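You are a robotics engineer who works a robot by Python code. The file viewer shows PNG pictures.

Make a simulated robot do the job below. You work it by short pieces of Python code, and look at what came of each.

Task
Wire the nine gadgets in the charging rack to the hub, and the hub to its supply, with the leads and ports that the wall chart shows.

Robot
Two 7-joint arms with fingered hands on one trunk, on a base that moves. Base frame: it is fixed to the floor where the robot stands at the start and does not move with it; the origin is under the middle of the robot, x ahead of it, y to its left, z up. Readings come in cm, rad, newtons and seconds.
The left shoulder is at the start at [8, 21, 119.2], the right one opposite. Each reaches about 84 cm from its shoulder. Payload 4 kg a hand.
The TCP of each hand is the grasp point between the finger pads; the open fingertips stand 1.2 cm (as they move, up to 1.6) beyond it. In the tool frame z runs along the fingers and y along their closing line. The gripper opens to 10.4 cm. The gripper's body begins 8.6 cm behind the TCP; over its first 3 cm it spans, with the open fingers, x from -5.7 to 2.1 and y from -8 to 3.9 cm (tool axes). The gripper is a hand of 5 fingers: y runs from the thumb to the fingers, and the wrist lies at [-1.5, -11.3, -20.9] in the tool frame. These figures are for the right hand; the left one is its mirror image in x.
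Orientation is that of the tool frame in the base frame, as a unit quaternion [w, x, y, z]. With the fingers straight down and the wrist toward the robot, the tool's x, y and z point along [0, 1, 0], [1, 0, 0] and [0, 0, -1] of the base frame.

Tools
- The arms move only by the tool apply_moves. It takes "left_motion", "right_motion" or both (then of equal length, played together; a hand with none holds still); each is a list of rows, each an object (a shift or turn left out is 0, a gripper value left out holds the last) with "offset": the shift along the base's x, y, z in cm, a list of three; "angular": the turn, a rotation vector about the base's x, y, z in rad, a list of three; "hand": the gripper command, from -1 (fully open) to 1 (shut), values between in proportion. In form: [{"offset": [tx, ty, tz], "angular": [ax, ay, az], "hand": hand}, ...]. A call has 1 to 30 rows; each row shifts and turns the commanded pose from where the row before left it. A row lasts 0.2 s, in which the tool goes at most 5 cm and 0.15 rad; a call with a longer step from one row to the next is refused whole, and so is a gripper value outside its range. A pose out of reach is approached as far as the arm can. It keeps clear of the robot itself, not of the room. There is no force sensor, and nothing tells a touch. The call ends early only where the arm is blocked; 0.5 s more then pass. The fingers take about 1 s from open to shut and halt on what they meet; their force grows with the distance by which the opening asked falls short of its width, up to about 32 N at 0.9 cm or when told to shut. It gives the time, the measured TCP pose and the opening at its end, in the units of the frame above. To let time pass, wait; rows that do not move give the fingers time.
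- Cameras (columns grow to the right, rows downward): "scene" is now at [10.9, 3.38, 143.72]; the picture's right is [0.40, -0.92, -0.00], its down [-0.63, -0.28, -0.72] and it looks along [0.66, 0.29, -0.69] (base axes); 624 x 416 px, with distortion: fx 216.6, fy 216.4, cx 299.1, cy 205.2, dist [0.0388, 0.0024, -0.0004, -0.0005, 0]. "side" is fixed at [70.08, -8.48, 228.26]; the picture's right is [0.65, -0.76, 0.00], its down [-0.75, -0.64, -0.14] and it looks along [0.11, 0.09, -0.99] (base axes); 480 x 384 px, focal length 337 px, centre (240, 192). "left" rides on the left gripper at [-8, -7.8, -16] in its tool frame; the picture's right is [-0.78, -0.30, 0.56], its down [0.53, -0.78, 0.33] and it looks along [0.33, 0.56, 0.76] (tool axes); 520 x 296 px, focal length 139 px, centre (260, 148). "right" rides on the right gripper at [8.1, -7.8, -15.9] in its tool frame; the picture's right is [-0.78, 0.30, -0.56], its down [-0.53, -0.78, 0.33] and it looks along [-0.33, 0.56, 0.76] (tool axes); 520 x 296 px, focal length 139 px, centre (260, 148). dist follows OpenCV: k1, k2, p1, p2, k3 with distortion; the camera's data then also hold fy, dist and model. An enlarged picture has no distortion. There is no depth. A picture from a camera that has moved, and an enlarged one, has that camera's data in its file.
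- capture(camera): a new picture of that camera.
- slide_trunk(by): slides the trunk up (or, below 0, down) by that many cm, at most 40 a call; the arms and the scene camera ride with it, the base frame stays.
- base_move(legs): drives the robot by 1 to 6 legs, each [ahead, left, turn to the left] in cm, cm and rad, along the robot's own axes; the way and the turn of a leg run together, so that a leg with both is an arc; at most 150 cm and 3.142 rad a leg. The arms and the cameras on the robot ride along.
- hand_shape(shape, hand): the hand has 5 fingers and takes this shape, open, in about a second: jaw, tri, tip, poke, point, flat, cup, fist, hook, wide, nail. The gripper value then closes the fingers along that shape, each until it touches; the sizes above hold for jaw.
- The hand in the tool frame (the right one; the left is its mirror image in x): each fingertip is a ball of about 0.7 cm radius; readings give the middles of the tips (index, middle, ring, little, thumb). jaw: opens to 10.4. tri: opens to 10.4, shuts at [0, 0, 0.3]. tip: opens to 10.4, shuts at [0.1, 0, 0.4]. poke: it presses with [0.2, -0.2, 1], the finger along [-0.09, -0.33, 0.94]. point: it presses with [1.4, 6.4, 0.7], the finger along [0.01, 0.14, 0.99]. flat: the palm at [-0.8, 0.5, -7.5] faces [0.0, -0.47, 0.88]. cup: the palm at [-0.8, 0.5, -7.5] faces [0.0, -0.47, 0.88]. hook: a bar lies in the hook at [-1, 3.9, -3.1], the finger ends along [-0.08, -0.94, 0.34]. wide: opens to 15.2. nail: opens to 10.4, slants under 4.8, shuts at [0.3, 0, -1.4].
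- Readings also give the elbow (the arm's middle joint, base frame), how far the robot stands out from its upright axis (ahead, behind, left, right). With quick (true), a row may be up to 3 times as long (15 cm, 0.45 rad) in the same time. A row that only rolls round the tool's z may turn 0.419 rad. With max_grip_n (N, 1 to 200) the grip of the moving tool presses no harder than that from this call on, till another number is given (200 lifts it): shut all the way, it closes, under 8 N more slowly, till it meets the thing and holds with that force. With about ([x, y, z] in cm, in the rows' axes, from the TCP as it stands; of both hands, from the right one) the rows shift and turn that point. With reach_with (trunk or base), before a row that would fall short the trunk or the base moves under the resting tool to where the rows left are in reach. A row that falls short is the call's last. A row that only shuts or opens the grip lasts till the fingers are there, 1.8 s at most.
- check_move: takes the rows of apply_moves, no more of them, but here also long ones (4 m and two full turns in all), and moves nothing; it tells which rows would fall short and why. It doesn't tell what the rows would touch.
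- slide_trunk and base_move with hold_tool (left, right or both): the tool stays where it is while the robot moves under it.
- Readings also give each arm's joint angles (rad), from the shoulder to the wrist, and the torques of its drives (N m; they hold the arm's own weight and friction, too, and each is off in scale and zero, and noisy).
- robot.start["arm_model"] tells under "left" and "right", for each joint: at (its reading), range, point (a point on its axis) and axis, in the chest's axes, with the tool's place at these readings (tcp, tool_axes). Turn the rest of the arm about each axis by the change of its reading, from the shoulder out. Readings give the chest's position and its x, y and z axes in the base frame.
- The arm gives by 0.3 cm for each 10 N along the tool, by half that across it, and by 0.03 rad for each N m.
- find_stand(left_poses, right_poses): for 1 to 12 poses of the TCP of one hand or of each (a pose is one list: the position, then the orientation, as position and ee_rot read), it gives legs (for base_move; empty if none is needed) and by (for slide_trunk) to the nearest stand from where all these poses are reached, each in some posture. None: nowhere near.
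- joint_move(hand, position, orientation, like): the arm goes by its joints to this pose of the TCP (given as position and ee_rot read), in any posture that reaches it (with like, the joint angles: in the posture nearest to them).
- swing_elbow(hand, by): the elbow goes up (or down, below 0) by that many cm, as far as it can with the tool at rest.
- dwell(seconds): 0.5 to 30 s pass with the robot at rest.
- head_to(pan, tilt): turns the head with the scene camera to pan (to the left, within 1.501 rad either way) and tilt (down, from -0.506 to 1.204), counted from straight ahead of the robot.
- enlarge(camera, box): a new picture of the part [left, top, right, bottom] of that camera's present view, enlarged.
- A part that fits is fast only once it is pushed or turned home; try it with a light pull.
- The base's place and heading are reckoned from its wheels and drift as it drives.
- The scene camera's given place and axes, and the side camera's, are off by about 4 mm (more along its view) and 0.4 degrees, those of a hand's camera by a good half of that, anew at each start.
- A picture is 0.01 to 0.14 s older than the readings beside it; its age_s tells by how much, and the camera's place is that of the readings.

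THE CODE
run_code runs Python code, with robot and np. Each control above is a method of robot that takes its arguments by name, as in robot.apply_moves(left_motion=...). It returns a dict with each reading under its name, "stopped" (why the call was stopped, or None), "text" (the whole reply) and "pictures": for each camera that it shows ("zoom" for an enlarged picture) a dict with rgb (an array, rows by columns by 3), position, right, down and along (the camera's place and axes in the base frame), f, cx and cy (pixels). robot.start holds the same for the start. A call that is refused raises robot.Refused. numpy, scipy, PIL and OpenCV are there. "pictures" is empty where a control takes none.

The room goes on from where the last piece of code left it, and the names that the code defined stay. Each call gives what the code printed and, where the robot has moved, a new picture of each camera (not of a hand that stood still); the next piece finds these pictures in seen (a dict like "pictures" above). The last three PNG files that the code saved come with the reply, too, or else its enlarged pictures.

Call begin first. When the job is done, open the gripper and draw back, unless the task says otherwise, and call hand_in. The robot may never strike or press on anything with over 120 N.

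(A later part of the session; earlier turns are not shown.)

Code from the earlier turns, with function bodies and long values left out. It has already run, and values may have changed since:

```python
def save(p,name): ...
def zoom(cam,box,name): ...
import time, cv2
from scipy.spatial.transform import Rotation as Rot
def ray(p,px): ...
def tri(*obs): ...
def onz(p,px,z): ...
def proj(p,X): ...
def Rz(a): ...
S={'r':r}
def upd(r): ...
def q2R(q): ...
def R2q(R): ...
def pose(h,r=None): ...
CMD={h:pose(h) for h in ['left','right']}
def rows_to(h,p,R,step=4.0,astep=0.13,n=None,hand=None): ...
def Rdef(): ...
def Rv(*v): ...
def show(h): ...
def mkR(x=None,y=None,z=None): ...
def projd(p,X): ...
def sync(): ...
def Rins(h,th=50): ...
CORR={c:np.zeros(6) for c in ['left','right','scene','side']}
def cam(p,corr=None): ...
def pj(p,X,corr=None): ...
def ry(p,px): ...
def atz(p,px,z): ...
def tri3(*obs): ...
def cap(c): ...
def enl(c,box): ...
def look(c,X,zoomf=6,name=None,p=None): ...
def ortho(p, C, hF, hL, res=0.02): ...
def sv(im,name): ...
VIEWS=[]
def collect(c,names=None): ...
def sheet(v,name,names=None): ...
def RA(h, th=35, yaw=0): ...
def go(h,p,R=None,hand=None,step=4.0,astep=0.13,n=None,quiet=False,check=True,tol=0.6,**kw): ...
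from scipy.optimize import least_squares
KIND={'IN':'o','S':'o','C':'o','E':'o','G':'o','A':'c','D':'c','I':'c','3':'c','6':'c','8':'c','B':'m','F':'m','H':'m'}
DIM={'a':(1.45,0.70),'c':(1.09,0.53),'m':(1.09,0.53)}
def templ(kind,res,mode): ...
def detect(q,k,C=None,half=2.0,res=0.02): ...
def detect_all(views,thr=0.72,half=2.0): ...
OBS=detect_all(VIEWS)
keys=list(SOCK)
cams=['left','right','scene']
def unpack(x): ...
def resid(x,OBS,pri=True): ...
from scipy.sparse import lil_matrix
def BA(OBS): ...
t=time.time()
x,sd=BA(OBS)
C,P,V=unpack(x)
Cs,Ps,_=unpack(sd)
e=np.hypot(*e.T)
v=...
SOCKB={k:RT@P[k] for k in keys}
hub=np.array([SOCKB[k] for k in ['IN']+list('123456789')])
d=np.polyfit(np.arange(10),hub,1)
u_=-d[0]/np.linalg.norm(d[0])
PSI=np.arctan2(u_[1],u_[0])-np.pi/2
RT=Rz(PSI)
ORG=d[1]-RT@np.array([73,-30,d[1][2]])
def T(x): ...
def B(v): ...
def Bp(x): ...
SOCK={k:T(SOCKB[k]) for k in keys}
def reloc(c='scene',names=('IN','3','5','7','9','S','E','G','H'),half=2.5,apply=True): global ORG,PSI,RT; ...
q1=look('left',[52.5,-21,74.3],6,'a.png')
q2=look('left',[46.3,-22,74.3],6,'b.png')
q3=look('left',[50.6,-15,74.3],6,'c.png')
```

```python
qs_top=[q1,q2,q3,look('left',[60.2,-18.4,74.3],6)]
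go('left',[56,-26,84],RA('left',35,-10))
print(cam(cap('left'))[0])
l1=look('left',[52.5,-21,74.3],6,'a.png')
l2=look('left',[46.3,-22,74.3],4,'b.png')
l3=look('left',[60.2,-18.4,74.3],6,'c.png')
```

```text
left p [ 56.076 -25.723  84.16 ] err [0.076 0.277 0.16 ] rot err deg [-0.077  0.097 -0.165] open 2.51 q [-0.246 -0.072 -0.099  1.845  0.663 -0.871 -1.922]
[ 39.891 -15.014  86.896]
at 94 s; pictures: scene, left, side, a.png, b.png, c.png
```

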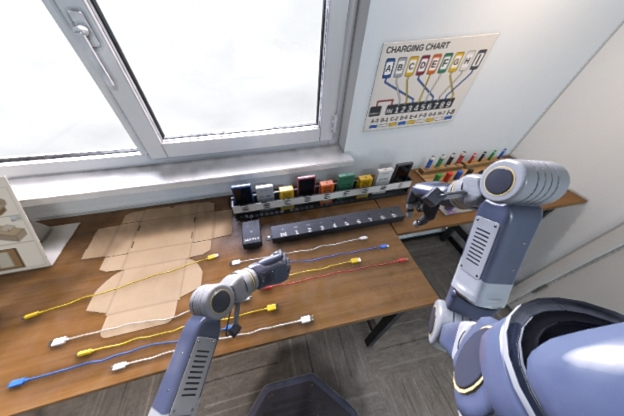

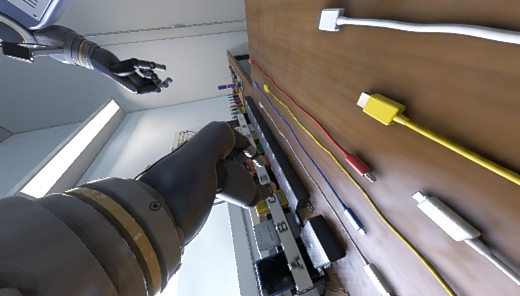

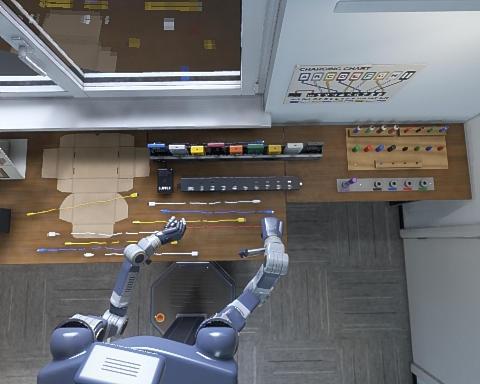

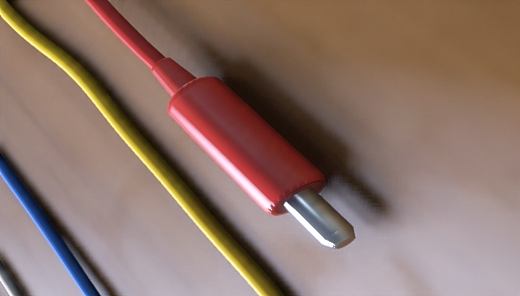

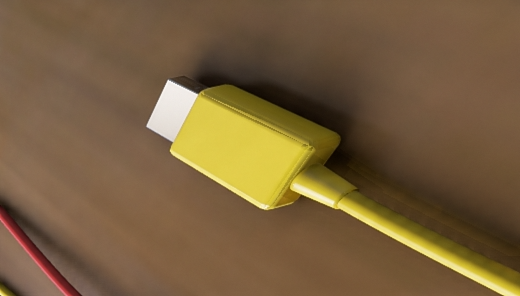

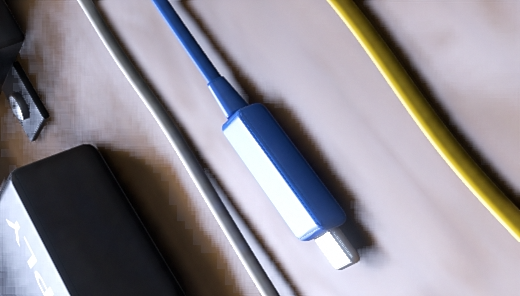

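```python
from scipy.spatial import ConvexHull
def rect(p,X,half=3.0,n=400,up=(0,0,1),asp=1.0):
    # virtual upright camera at the same place, looking at X; half = half height in cm at X
    o,Rc=cam(p); d=np.array(X,float)-o; dist=np.linalg.norm(d); d/=dist
    up=np.array(up,float)
    if abs(up@d)/np.linalg.norm(up)>0.93: up=np.array([1.,0,0]) if abs(up[2])>0.5 else np.array([0,0,1.])
    rt=np.cross(d,up); rt/=np.linalg.norm(rt); dn=np.cross(d,rt); f=n/2*dist/half; w=int(n*asp)
    jj,ii=np.meshgrid(np.arange(w)+.5-w/2,np.arange(n)+.5-n/2)
    G=o+10*(d+jj[...,None]/f*rt+ii[...,None]/f*dn); u=pj(p,G).astype(np.float32)
    im=cv2.remap(p['rgb'].astype(np.uint8),u[...,0],u[...,1],cv2.INTER_CUBIC)
    return dict(rgb=im,position=Bp(o),right=B(rt),down=B(dn),along=B(d),f=f,cx=w/2,cy=n/2,cam='virt',src=p['cam'],pxcm=p['f']/dist)
CORR['virt']=np.zeros(6)
PD={'a':dict(L=2.6,W=1.7,T=0.85,r=0.15,l=1.0,w=1.2,t=0.45),'c':dict(L=2.5,W=1.2,T=0.65,r=0.15,l=0.66,w=0.83,t=0.26),'o':dict(L=2.6,W=1.1,T=1.1,r=0.1,l=0.95,w=0.55,t=0.55)}
_s=np.array([[np.sin(a)*np.cos(b),np.sin(a)*np.sin(b),np.cos(a)] for a in np.linspace(0,np.pi/2,5) for b in np.linspace(0,np.pi/2,5 if a>0 else 1)])
_ang=np.linspace(0,2*np.pi,40,endpoint=False)
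def ring(r,z): return np.stack([r*np.cos(_ang),r*np.sin(_ang),np.full(len(_ang),z)],1)
def parts(kind,D=None):
    D=D or PD[kind]; r=D['r']
    if kind=='o':
        R_=D['W']/2; body=np.vstack([ring(R_-r+r*np.cos(a),-r+r*np.sin(a)) for a in (0,.8,1.57)]+[ring(R_-r+r*np.cos(a),-D['L']+r-r*np.sin(a)) for a in (0,.8,1.57)])
        met=np.vstack([ring(D['w']/2,0),ring(D['w']/2,D['l']-0.12),ring(D['w']/2-0.07,D['l'])])
    else:
        body=np.vstack([(np.array([D['W']/2-r,D['T']/2-r,D['L']/2-r])+r*_s)*np.array([a,b,c])+[0,0,-D['L']/2] for a in(1,-1) for b in(1,-1) for c in(1,-1)])
        met=np.array([[a*(D['w']/2-e),b*(D['t']/2-e),z] for a in(1,-1) for b in(1,-1) for z,e in((0,0),(D['l']-0.1,0),(D['l'],0.04))])
    cone=np.vstack([ring(0.27,-D['L']),ring(0.19,-D['L']-0.75)])
    return [body,met,cone]
def hulls(p,kind,P,D=None):
    pos,R=P; out=[]
    for V in parts(kind,D):
        u=pj(p,pos+V@R.T); out.append((ConvexHull(u).vertices,u))
    return out
def draw(p,kind,P,col=(0,255,0),im=None,D=None):
    im=p['rgb'].copy() if im is None else im
    for idx,u in hulls(p,kind,P,D): cv2.polylines(im,[np.round(u[idx]*16).astype(np.int32)],True,col,1,cv2.LINE_AA,4)
    return im
def edge_obs(p,kind,P,D,rng,mask=None):
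    H=hulls(p,kind,P,D); pos,R=P; o,_=cam(p); front=(o-pos)@R[:,2]
    lab=cv2.cvtColor(p['rgb'],cv2.COLOR_RGB2LAB).astype(np.float32); lab[...,1:]*=2.0
    lab=cv2.GaussianBlur(lab,(0,0),1.0); sc=p['f']/np.linalg.norm(o-pos); out=[]
    polys=[u[idx].astype(np.float32) for idx,u in H]
    for pi,(idx,u) in enumerate(H):
        cen=u[idx].mean(0); acc=0; stp=0.07*sc
        for a,b in zip(idx,np.roll(idx,-1)):
            e=u[b]-u[a]; Ln=np.linalg.norm(e)
            if Ln<1e-6: continue
            nr=np.array([e[1],-e[0]])/Ln; nr*=np.sign(nr@(u[a]-cen))
            while acc<Ln:
                s=acc/Ln; acc+=stp; x=u[a]+s*e; xo=x+nr*0.03*sc
                hid=False
                for pj_,poly in enumerate(polys):
                    if pj_==pi or (pi,pj_) in((1,2),(2,1)): continue
                    if cv2.pointPolygonTest(poly,(float(xo[0]),float(xo[1])),True)>-0.02*sc:
                        if not(pi==1 and front>0): hid=True
                if pi==2 and abs(e@(pj(p,pos+R[:,2])-pj(p,pos)))/Ln/np.linalg.norm(pj(p,pos+R[:,2])-pj(p,pos))<0.9: hid=True
                if hid or not(3<x[0]<lab.shape[1]-4 and 3<x[1]<lab.shape[0]-4): continue
                if mask is not None and mask[int(x[1]),int(x[0])]: continue
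                ts=np.arange(-rng*sc-1,rng*sc+1.01,0.5); pts=(x+ts[:,None]*nr).astype(np.float32)
                pr=cv2.remap(lab,pts[None,:,0],pts[None,:,1],cv2.INTER_LINEAR,borderMode=cv2.BORDER_REPLICATE)[0]
                g=np.linalg.norm(pr[4:]-pr[:-4],axis=1); tt=ts[2:-2]; gw=np.sqrt(g)*np.exp(-0.5*(tt/(rng*sc))**2*1.5)
                i=gw.argmax()
                while 0<i<len(g)-1 and max(g[i-1],g[i+1])>g[i]: i+=1 if g[i+1]>g[i-1] else -1
                if g[i]<5 or i in(0,len(g)-1): continue
                out.append((pi,a,b,s,x+tt[i]*nr,nr,min(1,g[i]/20),sc))
            acc-=Ln
    return out
def fit_plug(views,kind,P0,free=(),masks=None,sig=(0.15,0.15,0.15,0.3,0.3,0.3),rngs=(0.3,0.25,0.2,0.15,0.1,0.08,0.06),D=None,shift=0.0):
    D=dict(D or PD[kind]); d0=np.array([D[k] for k in free]); nf=len(free)
    x=np.concatenate([np.zeros(6),d0,np.zeros(2*len(views))]); sig=np.array(sig,float); piv=np.array([0,0,-1.2])
    def up(x):
        DD=dict(D); DD.update({k:x[6+i] for i,k in enumerate(free)}); R=P0[1]@Rot.from_rotvec(x[:3]).as_matrix()
        return (P0[0]+P0[1]@(piv+x[3:6])-R@piv,R),DD
    for rng in rngs:
        P,DD=up(x); E=[edge_obs(p,kind,P,DD,rng,None if masks is None else masks[i]) for i,p in enumerate(views)]
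        def res(x,raw=False):
            P,DD=up(x); V=parts(kind,DD); out=[]
            for vi,(p,e) in enumerate(zip(views,E)):
                if not e: continue
                X=np.array([V[pi][a]*(1-s)+V[pi][b]*s for pi,a,b,s,*_ in e]); u=pj(p,P[0]+X@P[1].T)+shift*e[0][7]*x[6+nf+2*vi:8+nf+2*vi]
                r_=((u-np.array([k[4] for k in e]))*np.array([k[5] for k in e])).sum(1)/e[0][7]
                if raw: out.append(r_); continue
                c=max(0.02,rng/4); z=r_/c; out.append(np.sign(z)*np.sqrt(np.log1p(z*z))*c/0.04*np.array([k[6] for k in e]))
            if raw: return out
            return np.concatenate(out+[x[:6]/sig,(x[6:6+nf]-d0)/0.3,x[6+nf:]])
        sol=least_squares(res,x,max_nfev=12); x=sol.x
    P,DD=up(x); rr=res(x,True)
    info=[(len(r_),round(float(np.median(abs(r_))),3),round(float((abs(r_)<0.04).mean()),2)) for r_ in rr]
    return P,DD,info
def plugR(a,n=(0,0,1)): 
    a=np.array(a,float); a/=np.linalg.norm(a); w=np.cross(n,a); w/=np.linalg.norm(w); return np.stack([w,np.cross(a,w),a],1)
XA=tri3((q2,(311,90)),(l2,(156,105)));print(XA, tri3((q2,(356,145)),(l2,(146,126))),tri3((q2,(329,83)),(l2,(169,80))))
print(tri3((q1,(196,163)),(l1,(342,243))),tri3((q1,(318,110)),(l1,(160,64))))
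print(atz(l3,(345,265),74.3),atz(l3,(215,80),74.3))
```

```text
(array([ 46.73 , -24.147,  74.614]), [0.418, 0.418]) (array([ 46.293, -24.224,  75.082]), [0.405, 0.405]) (array([ 46.546, -24.522,  73.998]), [0.562, 0.562])
(array([ 52.746, -19.007,  74.403]), [0.079, 0.079]) (array([ 52.653, -23.261,  74.481]), [0.129, 0.129])
[ 60.243 -15.988  74.3  ] [ 60.014 -19.937  74.3  ]
at 94 s; pictures: none, as the robot has not moved
```

```python
def fitshow(views,kind,P,name,D=None,P0=None):
    ims=[]
    for v in views:
        im=draw(v,kind,P,D=D)
        if P0 is not None: im=draw(v,kind,P0,(255,0,255),im,D)
        ims.append(im)
    sv(np.hstack(ims),name)
def init_flat(p,tip,back,kind,z=74.3):
    t=atz(p,tip,z); b=atz(p,back,z); R=plugR(t-b); return (t-R[:,2]*PD[kind]['l'],R)
def ctr(P): return P[0]-1.1*P[1][:,2]
PA=init_flat(q2,(342,115),(182,158),'a',74.4); va=[rect(q,ctr(PA),2.6) for q in (q2,l2)]
PA,DA,info=fit_plug(va,'a',PA,free=('L','W','T','l','w','t')); print(PA,DA,info); fitshow(va,'a',PA,'a.png',DA)
PO=init_flat(q1,(196,163),(318,110),'o',74.45); vo=[rect(q,ctr(PO),2.6) for q in (q1,l1)]
PO,DO,info=fit_plug(vo,'o',PO,free=('L','W','l','w')); print(PO,DO,info); fitshow(vo,'o',PO,'b.png',DO)
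l4=look('left',[50.6,-15,74.3],3)
PC=init_flat(q3,(295,123),(190,163),'c',74.3); vc=[rect(q,ctr(PC),2.6) for q in (q3,l4)]
PC,DC,info=fit_plug(vc,'c',PC,free=('L','W','T','l','w','t')); print(PC,DC,info); fitshow(vc,'c',PC,'c.png',DC)
```

```text
(array([ 46.45 , -23.356,  74.155]), array([[ 0.999, -0.039, -0.015],
       [-0.014,  0.02 , -1.   ],
       [ 0.039,  0.999,  0.02 ]])) {'L': np.float64(2.607619564342286), 'W': np.float64(1.5963340695052752), 'T': np.float64(0.8466619472622471), 'r': 0.15, 'l': np.float64(0.8003671015974929), 'w': np.float64(1.1496135357282848), 't': np.float64(0.47882789233444534)} [(162, 0.006, 1.0), (98, 0.001, 0.96)]
(array([ 52.765, -20.033,  74.209]), array([[-1.   , -0.009, -0.004],
       [-0.004,  0.024,  1.   ],
       [-0.009,  1.   , -0.024]])) {'L': np.float64(2.5889008812569605), 'W': np.float64(1.1114715934836814), 'T': 1.1, 'r': 0.1, 'l': np.float64(0.944918885629217), 'w': np.float64(0.4452922394808059), 't': 0.55} [(103, 0.007, 0.99), (134, 0.01, 0.99)]
(array([ 50.878, -15.625,  74.105]), array([[ 1.   , -0.   , -0.011],
       [-0.011,  0.016, -1.   ],
       [ 0.001,  1.   ,  0.016]])) {'L': np.float64(2.5371041045029954), 'W': np.float64(1.2639714363964665), 'T': np.float64(0.6625749004878376), 'r': 0.15, 'l': np.float64(0.9597124839182545), 'w': np.float64(0.6783659819899323), 't': np.float64(-0.09587514765985913)} [(117, 0.004, 0.91), (118, 0.011, 0.96)]
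at 94 s; pictures: a.png, b.png, c.png
```

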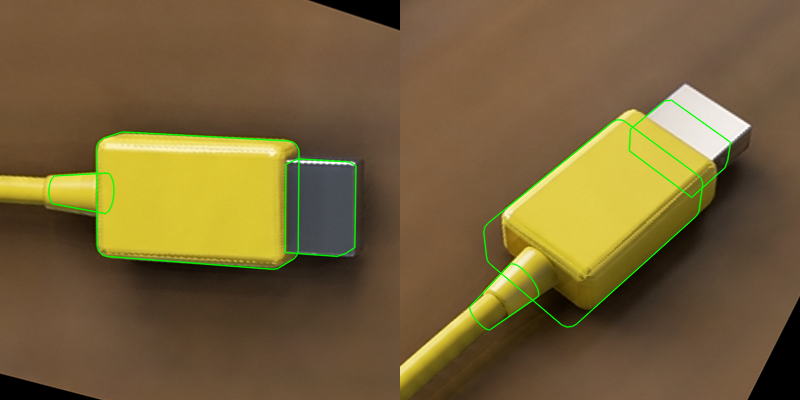

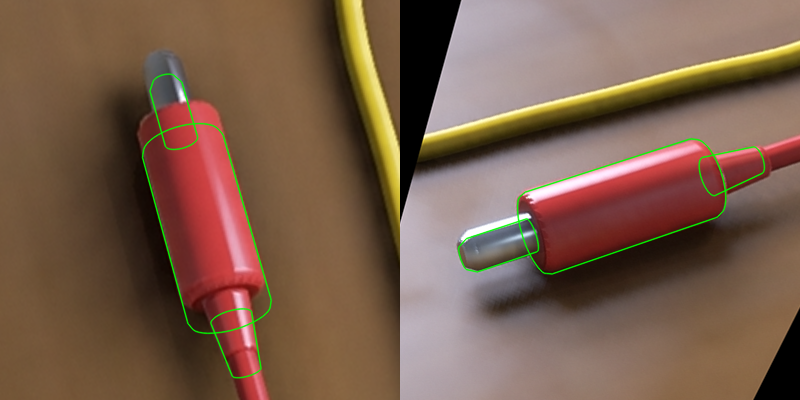

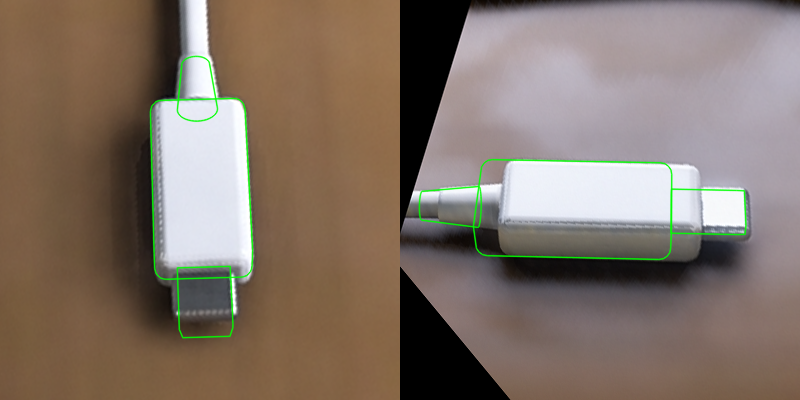

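```python
def settle(t=0.5): return upd(robot.dwell(seconds=t))
def sockerr(c,names):
    p=cap(c); H,W=p['rgb'].shape[:2]
    for k in names:
        u=pj(p,SOCK[k])
        if not(8<u[0]<W-8 and 8<u[1]<H-8): continue
        q=look(c,SOCK[k],p=p); s,X,u=detect(q,k,half=1.6)
        if s>0.7: print(' ',c,k,round(s,2),X-SOCK[k])
settle(); show('left'); print(S['r']['robot x, y, heading'],S['r']['chest position'])
l2b=look('left',[46.3,-22,74.3],4); print(cam(l2b)[0],cam(l2)[0],atz(l2b,(156,105),74.5),atz(l2,(156,105),74.5)); 
sv(np.hstack([draw(rect(q,ctr(PA),2.6),'a',PA,D=DA) for q in (l2,l2b)]),'a.png')
sockerr('left',['IN','1','2','S'])
go('left',[58,-24,84],Rdef()); 
q2a=look('left',[46.3,-22,74.3],6)
settle(); show('left')
q2b=look('left',[46.3,-22,74.3],6)
sv(np.hstack([draw(rect(q,ctr(PA),2.6),'a',PA,D=DA) for q in (q2,q2a,q2b)]),'b.png')
sockerr('left',['IN','1','2','S'])
print(q2['age_s'],q2a['age_s'],q2b['age_s'])
```

```text
left p [ 56.055 -25.731  84.16 ] err [0.055 0.269 0.16 ] rot err deg [-0.17   0.257 -0.103] open 2.51 q [-0.246 -0.072 -0.099  1.845  0.661 -0.871 -1.918]
[24.41, -12.08, 0.727] [24.34, -11.99, 119.16]
[ 39.857 -15.037  86.916] [ 39.891 -15.014  86.896] [ 46.433 -24.44   74.5  ] [ 46.423 -24.437  74.5  ]
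  left IN 0.78 [-0.983  0.276  0.   ]
  left 1 0.87 [-1.01   0.417  0.   ]
  left 2 0.79 [-1.032  0.604  0.   ]
left p [ 57.957 -23.853  84.11 ] err [-0.043  0.147  0.11 ] rot err deg [-0.059 -0.151  0.245] open 2.51 q [-0.424  0.339 -0.213  1.693 -0.312 -1.494  0.602]
left p [ 58.111 -23.804  84.04 ] err [0.111 0.196 0.04 ] rot err deg [ 0.046 -0.105  0.14 ] open 2.51 q [-0.426  0.337 -0.215  1.691 -0.312 -1.492  0.602]
  left IN 0.99 [-0.23   0.104  0.   ]
  left 1 0.98 [-0.225  0.149  0.   ]
  left 2 0.85 [-0.212  0.176  0.   ]
  left S 0.75 [-0.206 -0.106  0.   ]
0.135 0.134 0.11
at 99 s; pictures: scene, left, side, a.png, b.png
```

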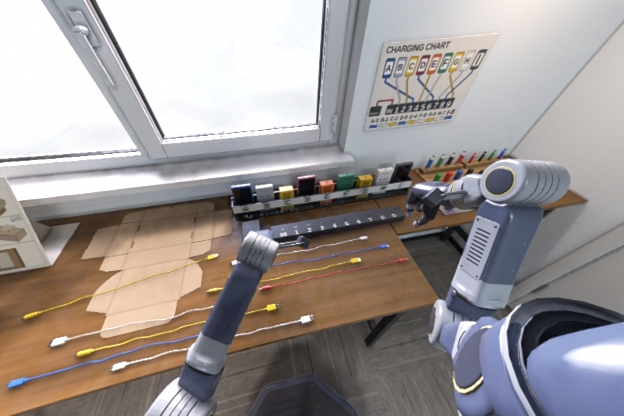

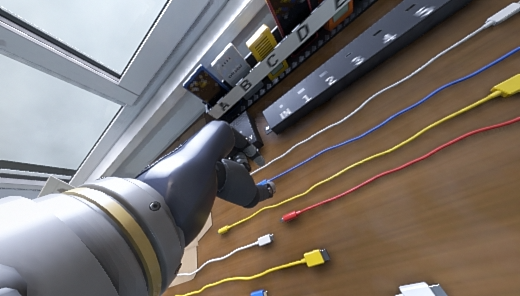

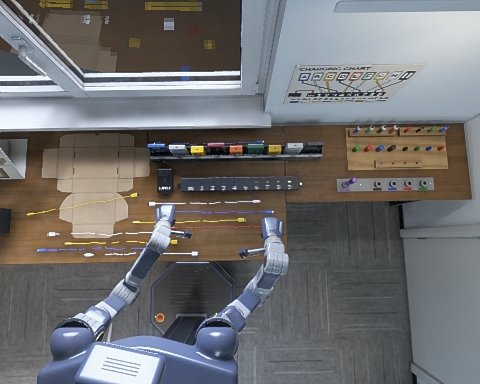

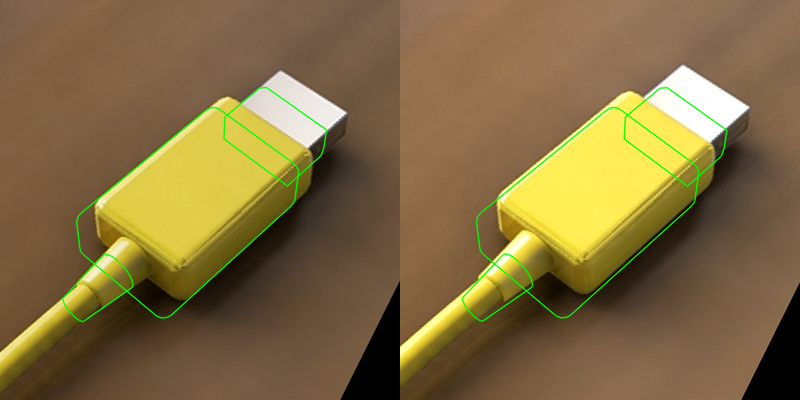

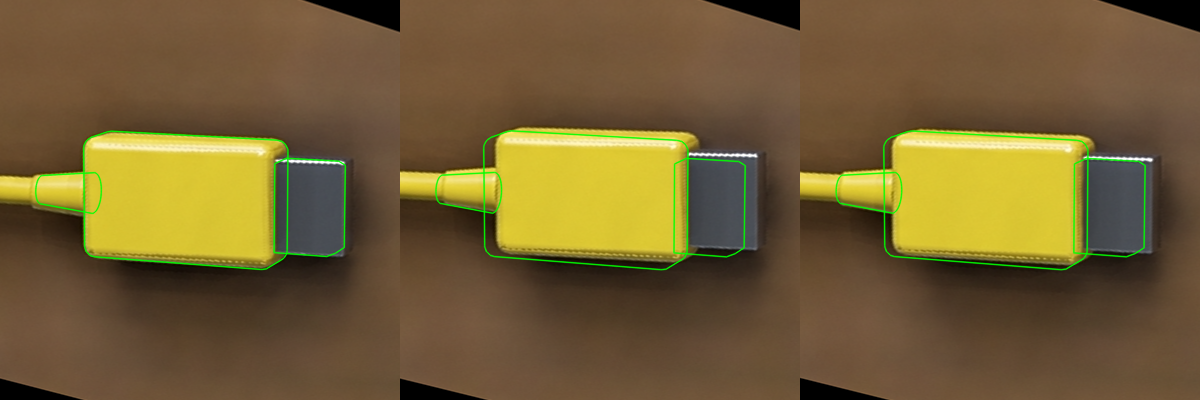

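```python
def shifted(v,du):
    v=dict(v); v['cx']+=du[0]; v['cy']+=du[1]; return v
def coarse(v,kind,P,D=None,rng=0.7):
    # image shift that best lays the outline on edges
    lab=cv2.cvtColor(v['rgb'],cv2.COLOR_RGB2LAB).astype(np.float32); lab[...,1:]*=2.5; lab=cv2.GaussianBlur(lab,(0,0),1.5)
    gx=cv2.Sobel(lab,cv2.CV_32F,1,0)/8; gy=cv2.Sobel(lab,cv2.CV_32F,0,1)/8
    o,_=cam(v); sc=v['f']/np.linalg.norm(o-P[0]); pts=[];nrs=[]
    for idx,u in hulls(v,kind,P,D)[:2]:
        for a,b in zip(idx,np.roll(idx,-1)):
            e=u[b]-u[a]; Ln=np.linalg.norm(e)
            for s in np.arange(0.5,Ln-0.5,4): pts.append(u[a]+e*s/Ln); nrs.append([e[1]/Ln,-e[0]/Ln])
    pts=np.array(pts); nrs=np.array(nrs); n=int(rng*sc); best=(0,0,0); H,W=gx.shape[:2]
    for dy in range(-n,n+1,2):
        for dx in range(-n,n+1,2):
            j=np.clip((pts[:,0]+dx+.5).astype(int),0,W-1); i=np.clip((pts[:,1]+dy+.5).astype(int),0,H-1)
            s=np.sqrt(np.linalg.norm(gx[i,j]*nrs[:,:1]+gy[i,j]*nrs[:,1:],axis=1)).sum()
            if s>best[0]: best=(s,dx,dy)
    return np.array(best[1:],float)
PD['a'].update(W=1.6,T=0.8); PD['c'].update(W=1.25)
res={}
for kind,P_,vs,nm,fr in [('a',PA,va,'a.png',('L','W','T','l','w','t')),('o',PO,vo,'b.png',('L','W','l','w')),('c',PC,vc,'c.png',('L','W','T','l','w','t'))]:
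    vs=[shifted(v,coarse(v,kind,P_)) for v in vs]
    P2,D2,info=fit_plug(vs,kind,P_,free=fr,rngs=(0.12,0.1,0.08,0.06,0.05)); print(kind,P2[0],{k:round(float(v),3) for k,v in D2.items()},info); fitshow(vs,kind,P2,nm,D2)
```

```text
a [ 46.452 -23.343  74.147] {'L': 2.577, 'W': 1.616, 'T': 0.788, 'r': 0.15, 'l': 0.918, 'w': 1.177, 't': 0.436} [(154, 0.008, 1.0), (139, 0.006, 1.0)]
o [ 52.781 -20.024  74.204] {'L': 2.593, 'W': 1.11, 'T': 1.1, 'r': 0.1, 'l': 0.933, 'w': 0.541, 't': 0.55} [(130, 0.004, 1.0), (140, 0.005, 0.94)]
c [ 50.871 -15.678  74.09 ] {'L': 2.573, 'W': 1.265, 'T': 0.665, 'r': 0.15, 'l': 0.619, 'w': 0.788, 't': 0.185} [(125, 0.006, 0.97), (134, 0.004, 0.94)]
at 99 s; pictures: a.png, b.png, c.png
```

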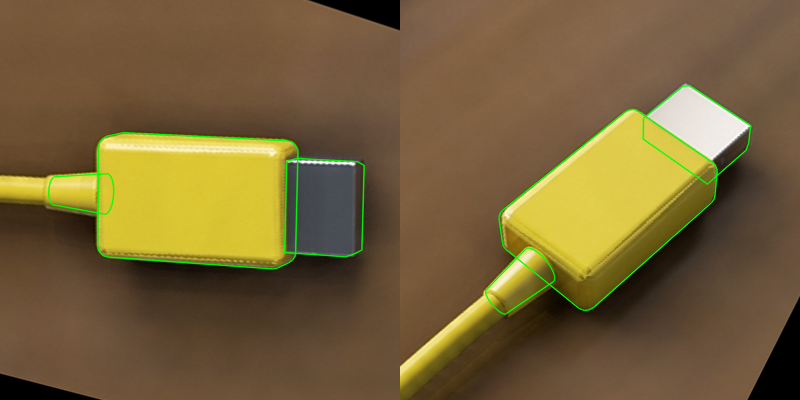

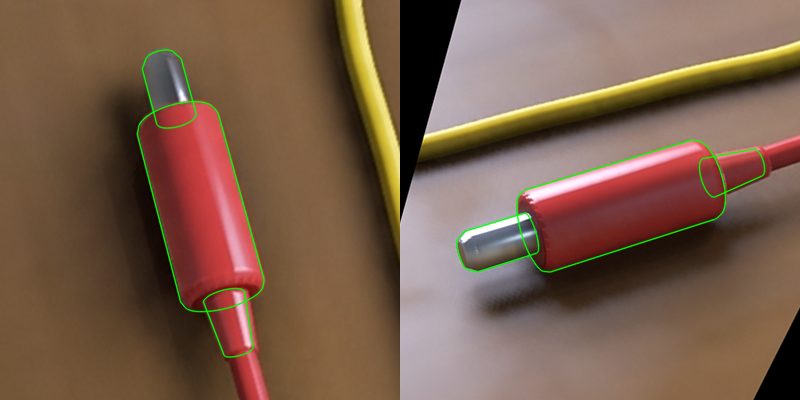

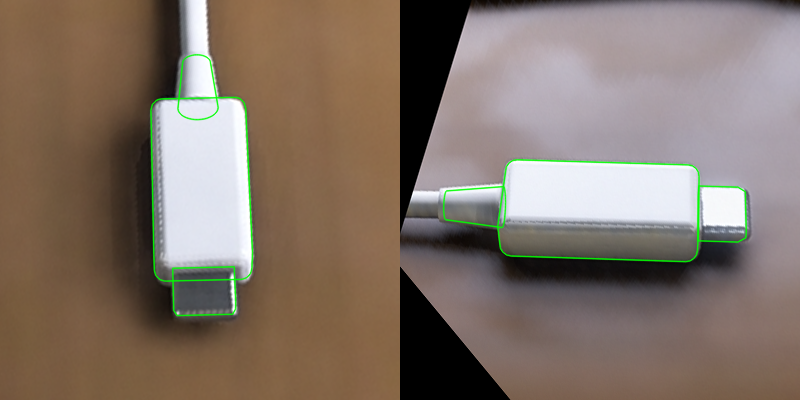

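```python
PD['a']=dict(L=2.6,W=1.6,T=0.8,r=0.15,l=0.95,w=1.2,t=0.45); PD['c']=dict(L=2.6,W=1.25,T=0.65,r=0.15,l=0.67,w=0.83,t=0.26); PD['o']=dict(L=2.6,W=1.1,T=1.1,r=0.1,l=0.95,w=0.55,t=0.55)
_parts=parts
def parts(kind,D=None):
    b,m,c=_parts(kind,D); D=D or PD[kind]
    return [b,m,np.vstack([ring(0.29,-D['L']),ring(0.215,-D['L']-0.8)])]
go('left',[62,0,92],Rv(0,0,-20)@Rdef())
go('left',[80,4,88],Rv(0,0,-75)@Rdef()); settle()
pa=cap('left'); print(cam(pa)[0])
ba=look('left',[92,-13,78],2.5); ra=rect(ba,[92,-13,82],14,600,asp=1.3); save(ra,'a.png')
bs=look('scene',[92,-13,82],4,'b.png')
```

```text
left p [61.939  0.272 92.11 ] err [-0.061  0.272  0.11 ] rot err deg [-0.139  0.084 -0.146] open 2.51 q [ 0.183  0.51   0.106  1.78   0.316 -1.735 -0.483]
NOT MOVED: left hand would fall short: row 8 (row 8: joint 4 at its end (1 is at the shoulder); short by 2.2 cm and 0.105 rad; no clear posture reaches the last pose from here; it does with the base 10.0 cm ahead and 0.0 to the left; it does with the tool turned by [0.506, 0.105, 0.0] rad about the base axes; with reach_with the robot looks for a place from which the rows are in reach)
left fingertips at the last pose, as now bent (base frame): [[58.3, 54.5, 87.7], [56.9, 56.6, 92.8], [57.5, 58.1, 93.6], [58.0, 59.0, 94.3], [55.0, 56.7, 87.8]]
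Traceback (most recent call last):
  File "code23", line 8, in <module>
    go('left',[80,4,88],Rv(0,0,-75)@Rdef()); settle()
    ~~^^^^^^^^^^^^^^^^^^^^^^^^^^^^^^^^^^^^^
  File "code14", line 9, in go
    print('NOT MOVED:',t); raise RuntimeError('reach')
                           ^^^^^^^^^^^^^^^^^^^^^^^^^^^
RuntimeError: reach
at 101 s; pictures: scene, left, side
```

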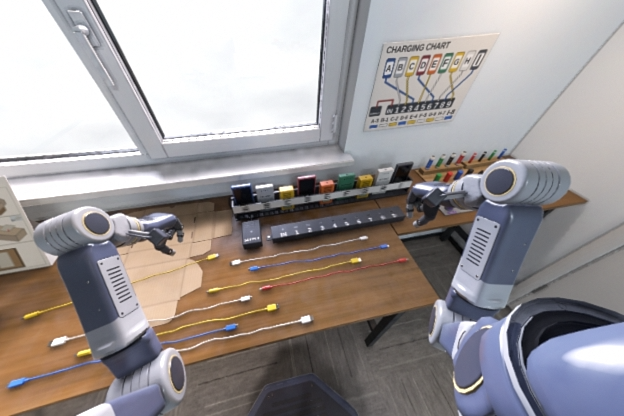

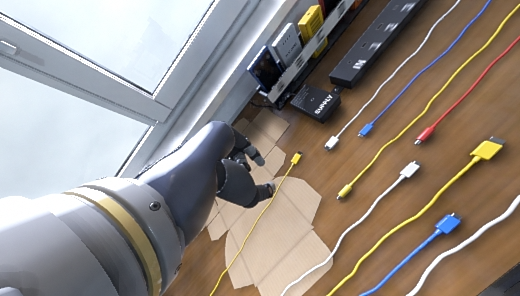

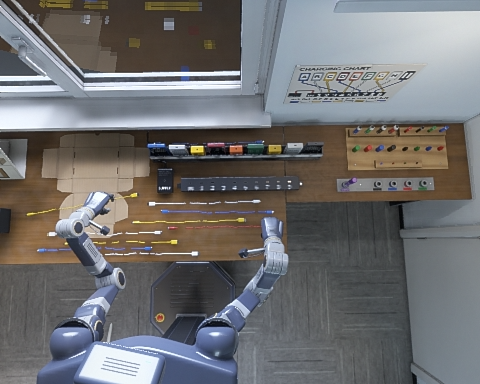

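```python
ps=cap('scene')
print('base',T(list(S['r']['robot x, y, heading'][:2])+[0]))
print('foot',atz(ps,(369,345),0), 'table corner',atz(ps,(438,304),73.85))
q=enl('scene',[230,280,450,416]); save(q,'a.png')
q_s=enl('scene',[290,130,394,199]); save(q_s,'b.png')
pr=cap('right'); q_r=look('right',[94,-63,88],4,'c.png')
```

```text
base [ 10.432 -23.849   0.   ]
foot [ 42.474 -70.042   0.   ] table corner [ 37.432 -72.059  73.85 ]
at 101 s; pictures: a.png, b.png, c.png
```

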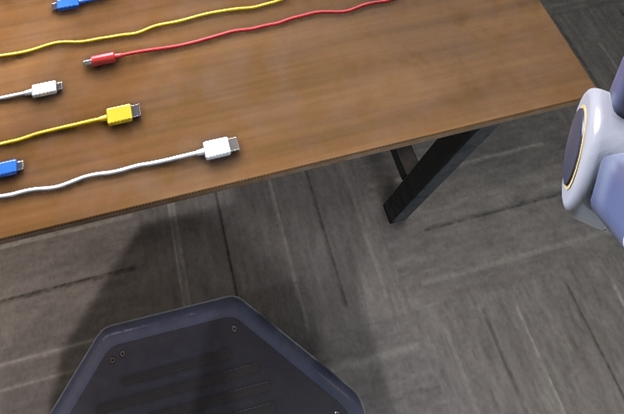

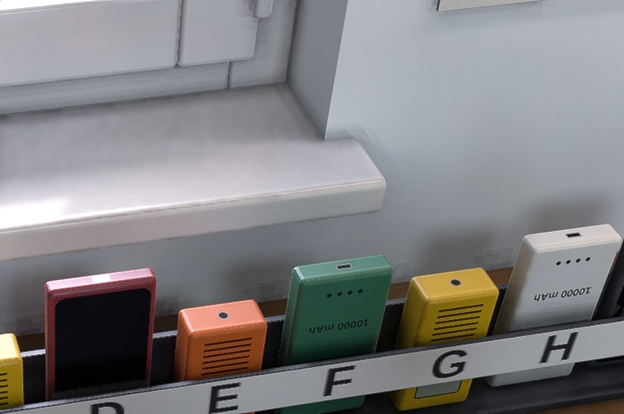

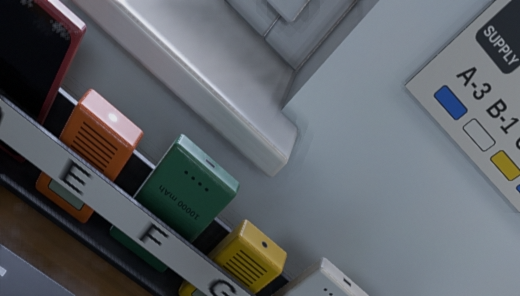

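```python
print('sill top front',tri3((q_s,(385,180)),(q_r,(287,162))),'sill bottom front',tri3((q_s,(382,207)),(q_r,(274,176))),'wall',tri3((q_s,(325,140)),(q_r,(283,107))))
def basepos():
    x,y,h=S['r']['robot x, y, heading']; return T([x,y,0])[:2],h-PSI
def drive(F,L,head=0.0,rel=True,**kw):
    p,h=basepos(); d=Rz(-h)[:2,:2]@(np.array([F,L])-p); dh=head-h
    legs=[[float(d[0]),float(d[1]),0.0]]
    if abs(dh)>0.02: legs.append([0.,0.,float(dh)])
    r=upd(robot.base_move(legs=legs,**kw)); settle(); sync(); print('base',basepos())
    if rel: reloc()
go('left',[55,5,95],Rv(0,0,-20)@Rdef())
go('right',[48,-50,100],Rdef())
drive(22,-12)
go('left',[82,6,88],Rv(0,0,-60)@Rdef()); settle()
pa=cap('left'); print(cam(pa)[0])
ba=look('left',[92,-13,78],2.5); ra=rect(ba,[92,-13,82],14,600,asp=1.3); save(ra,'a.png')
bs=look('scene',[92,-13,82],4,'b.png')
```

```text
sill top front (array([ 96.639, -66.551,  87.459]), [0.116, 0.116]) sill bottom front (array([ 95.854, -66.382,  85.734]), [0.004, 0.004]) wall (array([100.852, -63.274,  88.913]), [0.074, 0.074])
left p [54.918  5.297 95.22 ] err [-0.082  0.297  0.22 ] rot err deg [-0.25   0.057  0.013] open 2.51 q [ 0.33   0.48   0.192  1.99   0.422 -1.976 -0.588]
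right p [ 48.02  -50.085  99.87 ] err [ 0.02  -0.085 -0.13 ] rot err deg [-0.361 -0.033 -0.221] open 1.72 q [ 1.044  0.651 -0.785  2.342  0.642 -2.014  0.291]
base (array([ 21.707, -11.991]), np.float64(-0.017073372996609493))
reloc n 6 deg 0.072 shift [0.172 0.259] res 0.015
left p [82.161  6.024 87.96 ] err [ 0.161  0.024 -0.04 ] rot err deg [-0.24  -0.089  0.107] open 2.51 q [ 0.168  0.813  0.016  1.094  0.592 -1.632 -1.089]
[ 71.567   8.958 103.857]
at 108 s; pictures: scene, right, left, side, a.png, b.png
```

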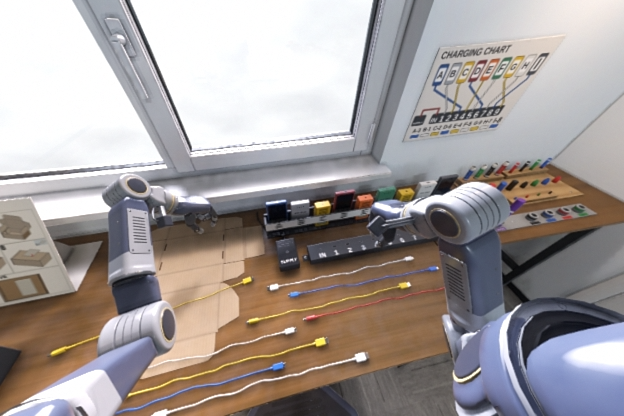

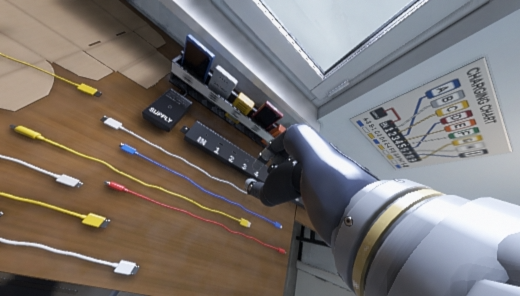

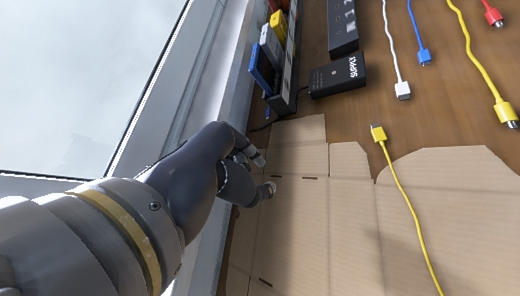

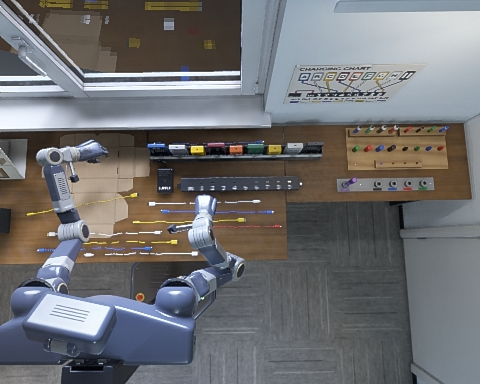

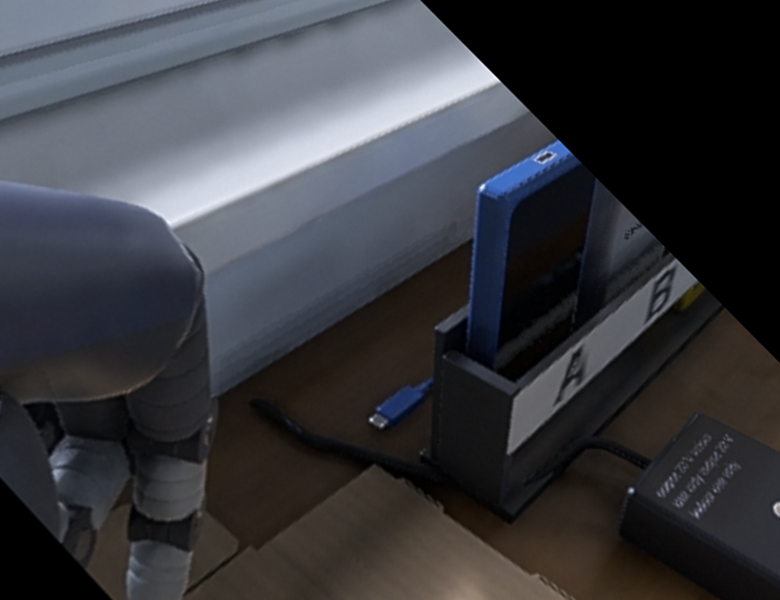

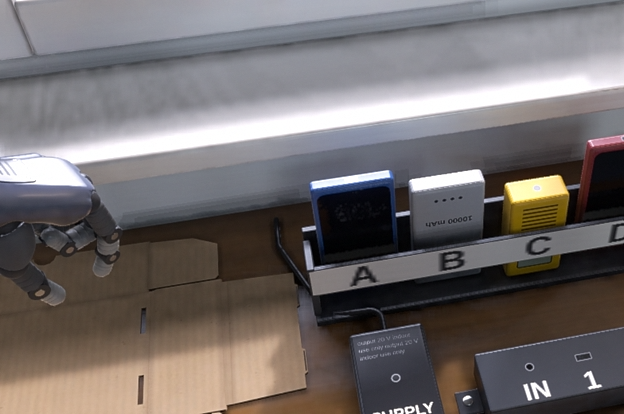

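```python
ZT=73.85
print('plug tip',atz(ra,(374,424),74.2),'plug back',atz(ra,(420,391),74.2))
print('A top left front',tri3((ra,(497,192)),(bs,(311,191))))
print('rack back top left',tri3((ra,(437,325)),(bs,(302,229))))
print('rack front top left',tri3((ra,(514,393)),(bs,(309,272))))
print('rack front bottom left',tri3((ra,(511,520)),(bs,(319,324))))
print('cord end',tri3((ra,(256,404)),(bs,(276,220))))
for px in [(500,82),(175,222)]: print('sill top',atz(ra,px,88.5),atz(ra,px,88))
for px in [(470,240),(220,397)]: print('table back',atz(ra,px,ZT))
for px in [(375,465),(255,550)]: print('card',atz(ra,px,ZT+.15))
# sill edge by two planes
def plane(p,a,b):
    o,d1=ry(p,a); _,d2=ry(p,b); n=np.cross(d1,d2); return n/np.linalg.norm(n),o
for nm,(a,b),(c,d) in [('top',((500,82),(175,222)),((100,160),(600,93))),('bottom',((525,112),(205,288)),((110,182),(600,110)))]:
    n1,o1=plane(ra,a,b); n2,o2=plane(bs,c,d)
    print(nm,np.linalg.solve([n1,n2,[0,1,0]],[n1@o1,n2@o2,-13]))
```

```text
plug tip [ 92.377 -12.219  74.2  ] plug back [ 92.283 -15.752  74.2  ]
A top left front (array([ 86.798, -13.426,  89.359]), [0.039, 0.039])
rack back top left (array([ 88.352, -12.058,  82.966]), [0.001, 0.001])
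rack front top left (array([ 84.225, -12.124,  81.594]), [0.002, 0.002])
rack front bottom left (array([ 83.64 , -12.178,  74.144]), [0.106, 0.106])
cord end (array([98.425, -9.201, 73.922]), [0.094, 0.094])
sill top [ 94.883 -24.612  88.5  ] [ 95.642 -25.705  88.   ]
sill top [95.26  -4.585 88.5  ] [96.032 -5.026 88.   ]
table back [100.326 -30.384  73.85 ]
table back [100.239  -8.209  73.85 ]
card [ 90.512 -10.346  74.   ]
card [90.964 -3.1   74.   ]
top [ 96.337 -13.     87.708]
bottom [102.423 -13.     79.431]
at 108 s; pictures: none, as the robot has not moved
```

```python
def gval(w): return 1-2*w/10.4
PIN=np.array([0,0,0.35])
def Rpick(h,a,th=35):
    # plug tip direction a (level); tip leaves on the index side
    a=np.array([a[0],a[1],0.]); a/=np.linalg.norm(a); t=np.radians(th); U=np.array([0,0,1.])
    z=np.sin(t)*a-np.cos(t)*U; x=(np.cos(t)*a+np.sin(t)*U)*(1 if h=='right' else -1)
    return mkR(x=x,z=z)
def flatP(c,a,kind,zt=None):
    R=plugR([a[0],a[1],0]); c=np.array([c[0],c[1],(ZT if zt is None else zt)+PD[kind]['T']/2]); return (c+R[:,2]*1.3,R)
def mid(P): return P[0]-1.3*P[1][:,2]
def locate(c,kind,P,name=None,rng=1.0,zoomf=6,mask=None,half=2.8):
    q=look(c,mid(P),zoomf); v=rect(q,ctr(P),half+rng,int(70*(half+rng)*2)//2*2)
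    du=coarse(v,kind,P,rng=rng); c0=mid(P); c1=atz(v,pj(v,c0)+du,c0[2]); P1=(P[0]+c1-c0,P[1])
    P2,_,info=fit_plug([v],kind,P1,sig=(0.01,0.3,0.01,0.3,0.003,0.3),rngs=(0.25,0.2,0.15,0.1,0.08,0.06),masks=None if mask is None else [mask(v)])
    print('plug mid',mid(P2),'dir deg',round(np.degrees(np.arctan2(P2[1][1,2],P2[1][0,2])),1),info)
    if name: sv(draw(v,kind,P2),name)
    return P2
go('left',[66,-5,92],Rv(0,0,-20)@Rdef())
Pb=flatP((60.2,-17.9),(0,1),'c')
R=Rpick('left',(0,-1),38)
go('left',mid(Pb)+[0,0,6]-R@PIN,R,hand=gval(2.3)); settle()
Pb=locate('left','c',Pb,'a.png')
print(S['r']['left_fingertips'])
```

```text
left p [66.    -5.058 91.96 ] err [-0.    -0.058 -0.04 ] rot err deg [-0.003 -0.472 -0.059] open 2.51 q [-0.211  0.309 -0.12   2.059  0.031 -1.709  0.019]
left p [ 60.223 -17.751  80.51 ] err [ 0.023 -0.066  0.059] rot err deg [ 0.012  0.024 -0.039] open 2.22 q [-0.342 -0.171 -0.208  1.876  0.098 -0.824  0.744]
plug mid [ 60.267 -18.947  74.175] dir deg 89.7 [(45, 0.015, 0.93)]
[[-0.09, 1.95, 0.4], [0.96, -0.4, -4.72], [2.52, -0.74, -5.5], [3.69, -0.76, -6.15], [0.01, -1.86, 0.35]]
at 112 s; pictures: scene, left, side, a.png
```

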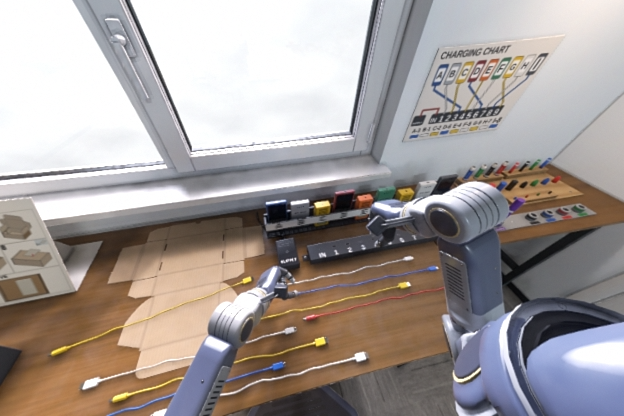

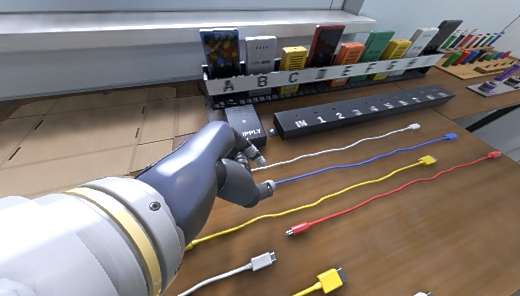

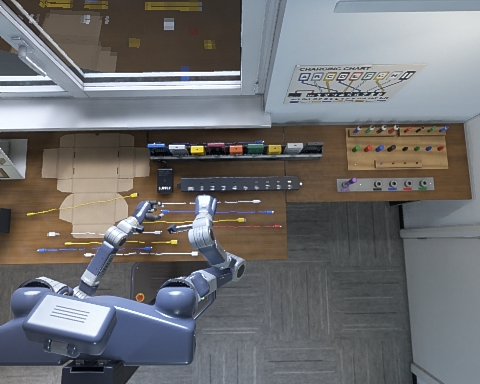

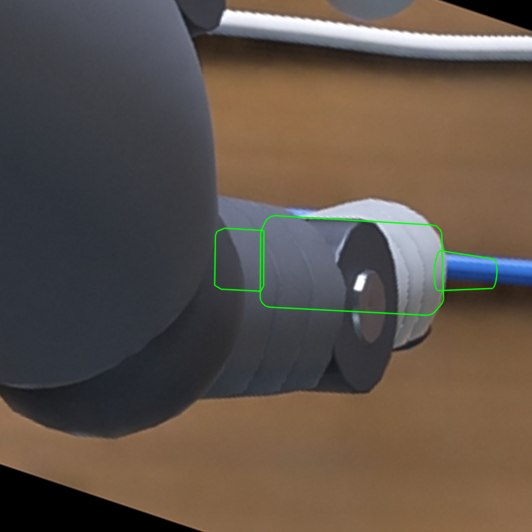

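```python
Pb=flatP((60.2,-17.9),(0,1),'c')
go('left',mid(Pb)+[0,4.5,4]-R@PIN,R); settle()
Pb=locate('left','c',Pb,'a.png')
go('right',[66,-52,90],RA('right',40,30)); settle()
print(cam(cap('right'))[0],S['r']['left_elbow'],S['r']['right_elbow'])
```

```text
left p [ 60.255 -13.199  78.29 ] err [ 0.055 -0.014 -0.161] rot err deg [ 0.055 -0.076 -0.005] open 2.22 q [-0.305 -0.257 -0.07   1.868  0.314 -0.77   0.482]
plug mid [ 60.421 -17.98   74.175] dir deg 88.6 [(140, 0.01, 0.94)]
right p [ 66.082 -52.173  89.93 ] err [ 0.082 -0.173 -0.07 ] rot err deg [-0.189  0.063  0.071] open 1.72 q [ 1.332  0.874 -0.913  1.11   1.703 -1.881 -2.702]
[ 54.574 -67.633  94.324] [7.63, 22.11, 90.95] [61.79, -19.44, 98.95]
at 119 s; pictures: scene, right, left, side, a.png
```

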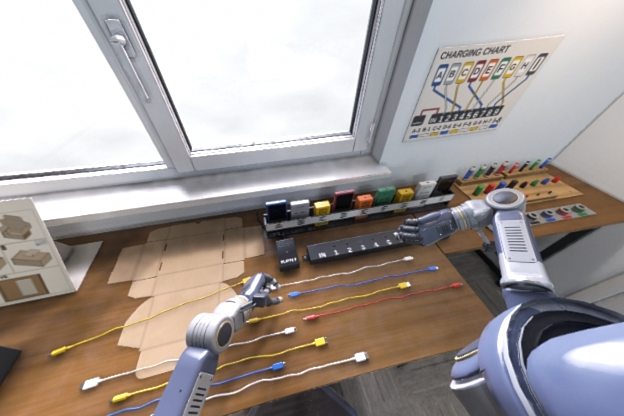

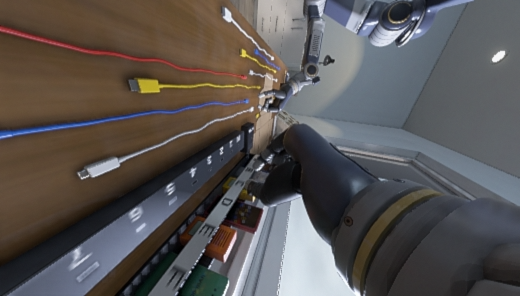

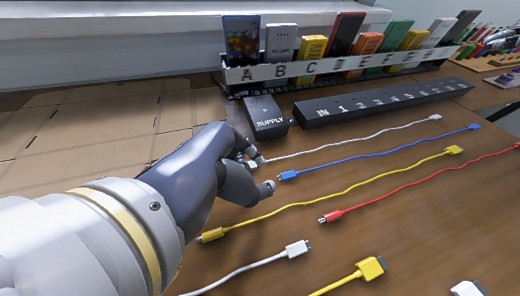

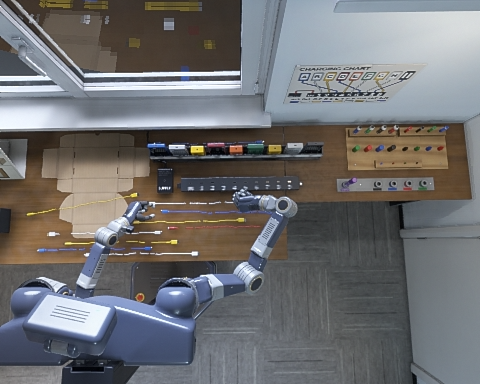

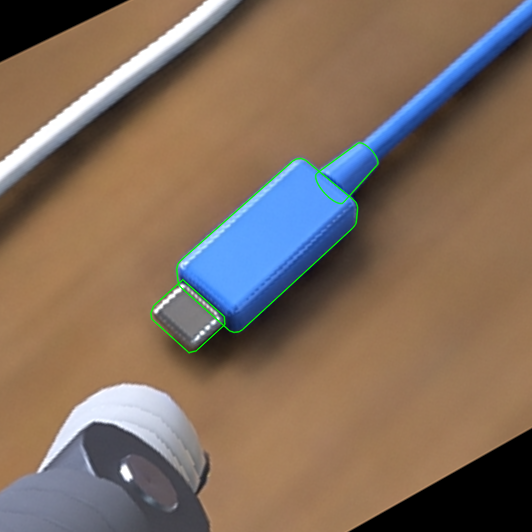

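```python
AM=robot.start['arm_model']
def fk(h,q,r=None):
    r=r or S['r']; m=AM[h]; Rc=np.eye(3); tc=np.zeros(3); pts=[];axs=[]
    for i in range(7):
        a=np.array(m['axis'][i]); a/=np.linalg.norm(a); p=np.array(m['point'][i])
        pts.append(Rc@p+tc); axs.append(Rc@a)
        Ri=Rot.from_rotvec(a*(q[i]-m['at'][i])).as_matrix(); tc=Rc@(p-Ri@p)+tc; Rc=Rc@Ri
    tcp=Rc@np.array(m['tcp'])+tc; Rt=Rc@np.array(m['tool_axes']).T
    Cm=RT.T@np.array(r['chest axes']).T; c0=T(r['chest position'])
    return c0+Cm@tcp, Cm@Rt, np.array(pts)@Cm.T+c0, np.array(axs)@Cm.T
def force(h,tau0,r=None):
    r=r or S['r']; p,R,pts,axs=fk(h,r[h+'_joint angles'],r)
    J=np.cross(axs,(p-pts)/100); w=1/np.array([.3,.3,.2,.2,.08,.08,.06])
    return -np.linalg.lstsq(J*w[:,None],(np.array(r[h+'_joint torques'])-tau0)*w,rcond=None)[0]
def tau(h): return np.array(S['r'][h+'_joint torques'])
def step(h,d,hand=None,rot=None,**kw):
    p,R=CMD[h]; R2=R if rot is None else Rot.from_rotvec(rot).as_matrix()@R
    return go(h,p+np.array(d,float),R2,hand=hand,quiet=True,check=False,tol=2.0,**kw)
print(fk('left',S['r']['left_joint angles'])[0],pose('left')[0])
a=Pb[1][:,2]; R=Rpick('left',-a,38); c=mid(Pb); c[2]=ZT+0.72
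go('left',c+[0,0,2.0]-R@PIN,R)
go('left',c+[0,0,0.8]-R@PIN,R); settle(); t0=tau('left')
for i in range(7):
    step('left',[0,0,-0.2]); p,R_=pose('left'); f=force('left',t0)
    print('cmd',(CMD['left'][0]+R@PIN)[2].round(2),'meas',(p+R_@PIN),'f',f.round(1),S['r']['left_fingertips'][0],S['r']['left_fingertips'][4])
    if f[2]>3: break
q=look('right',c,6); save(rect(q,c,4,500),'a.png'); q=look('left',c,6); save(rect(q,c,3.5,500),'b.png'); q=look('scene',c,6); save(rect(q,c,5,500),'c.png')
```

```text
[ 60.233 -13.303  78.43 ] [ 60.267 -13.319  78.3  ]
left p [ 60.476 -17.875  76.78 ] err [ 0.05  -0.11  -0.066] rot err deg [ 0.006 -0.068  0.265] open 2.22 q [-0.33  -0.178 -0.197  1.758  0.161 -0.709  0.661]
left p [ 60.48  -17.797  75.73 ] err [ 0.054 -0.032  0.084] rot err deg [0.064 0.074 0.216] open 2.22 q [-0.33  -0.182 -0.194  1.723  0.175 -0.672  0.644]
cmd 75.17 meas [ 60.597 -18.056  75.174] f [-0.5  0.5  0. ] [-0.09, 1.95, 0.4] [0.01, -1.86, 0.35]
cmd 74.97 meas [ 60.532 -17.847  74.984] f [ 0.3 -0.3 -0.4] [-0.09, 1.95, 0.4] [0.01, -1.86, 0.35]
cmd 74.77 meas [ 60.534 -17.89   74.944] f [-0.5  0.9  2.4] [-0.09, 1.95, 0.4] [-0.1, -1.92, 0.36]
cmd 74.57 meas [ 60.604 -18.008  75.015] f [-1.6  1.7  7.2] [-0.09, 1.95, 0.4] [-0.1, -1.92, 0.36]
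at 123 s; pictures: scene, left, side, a.png, b.png, c.png
```

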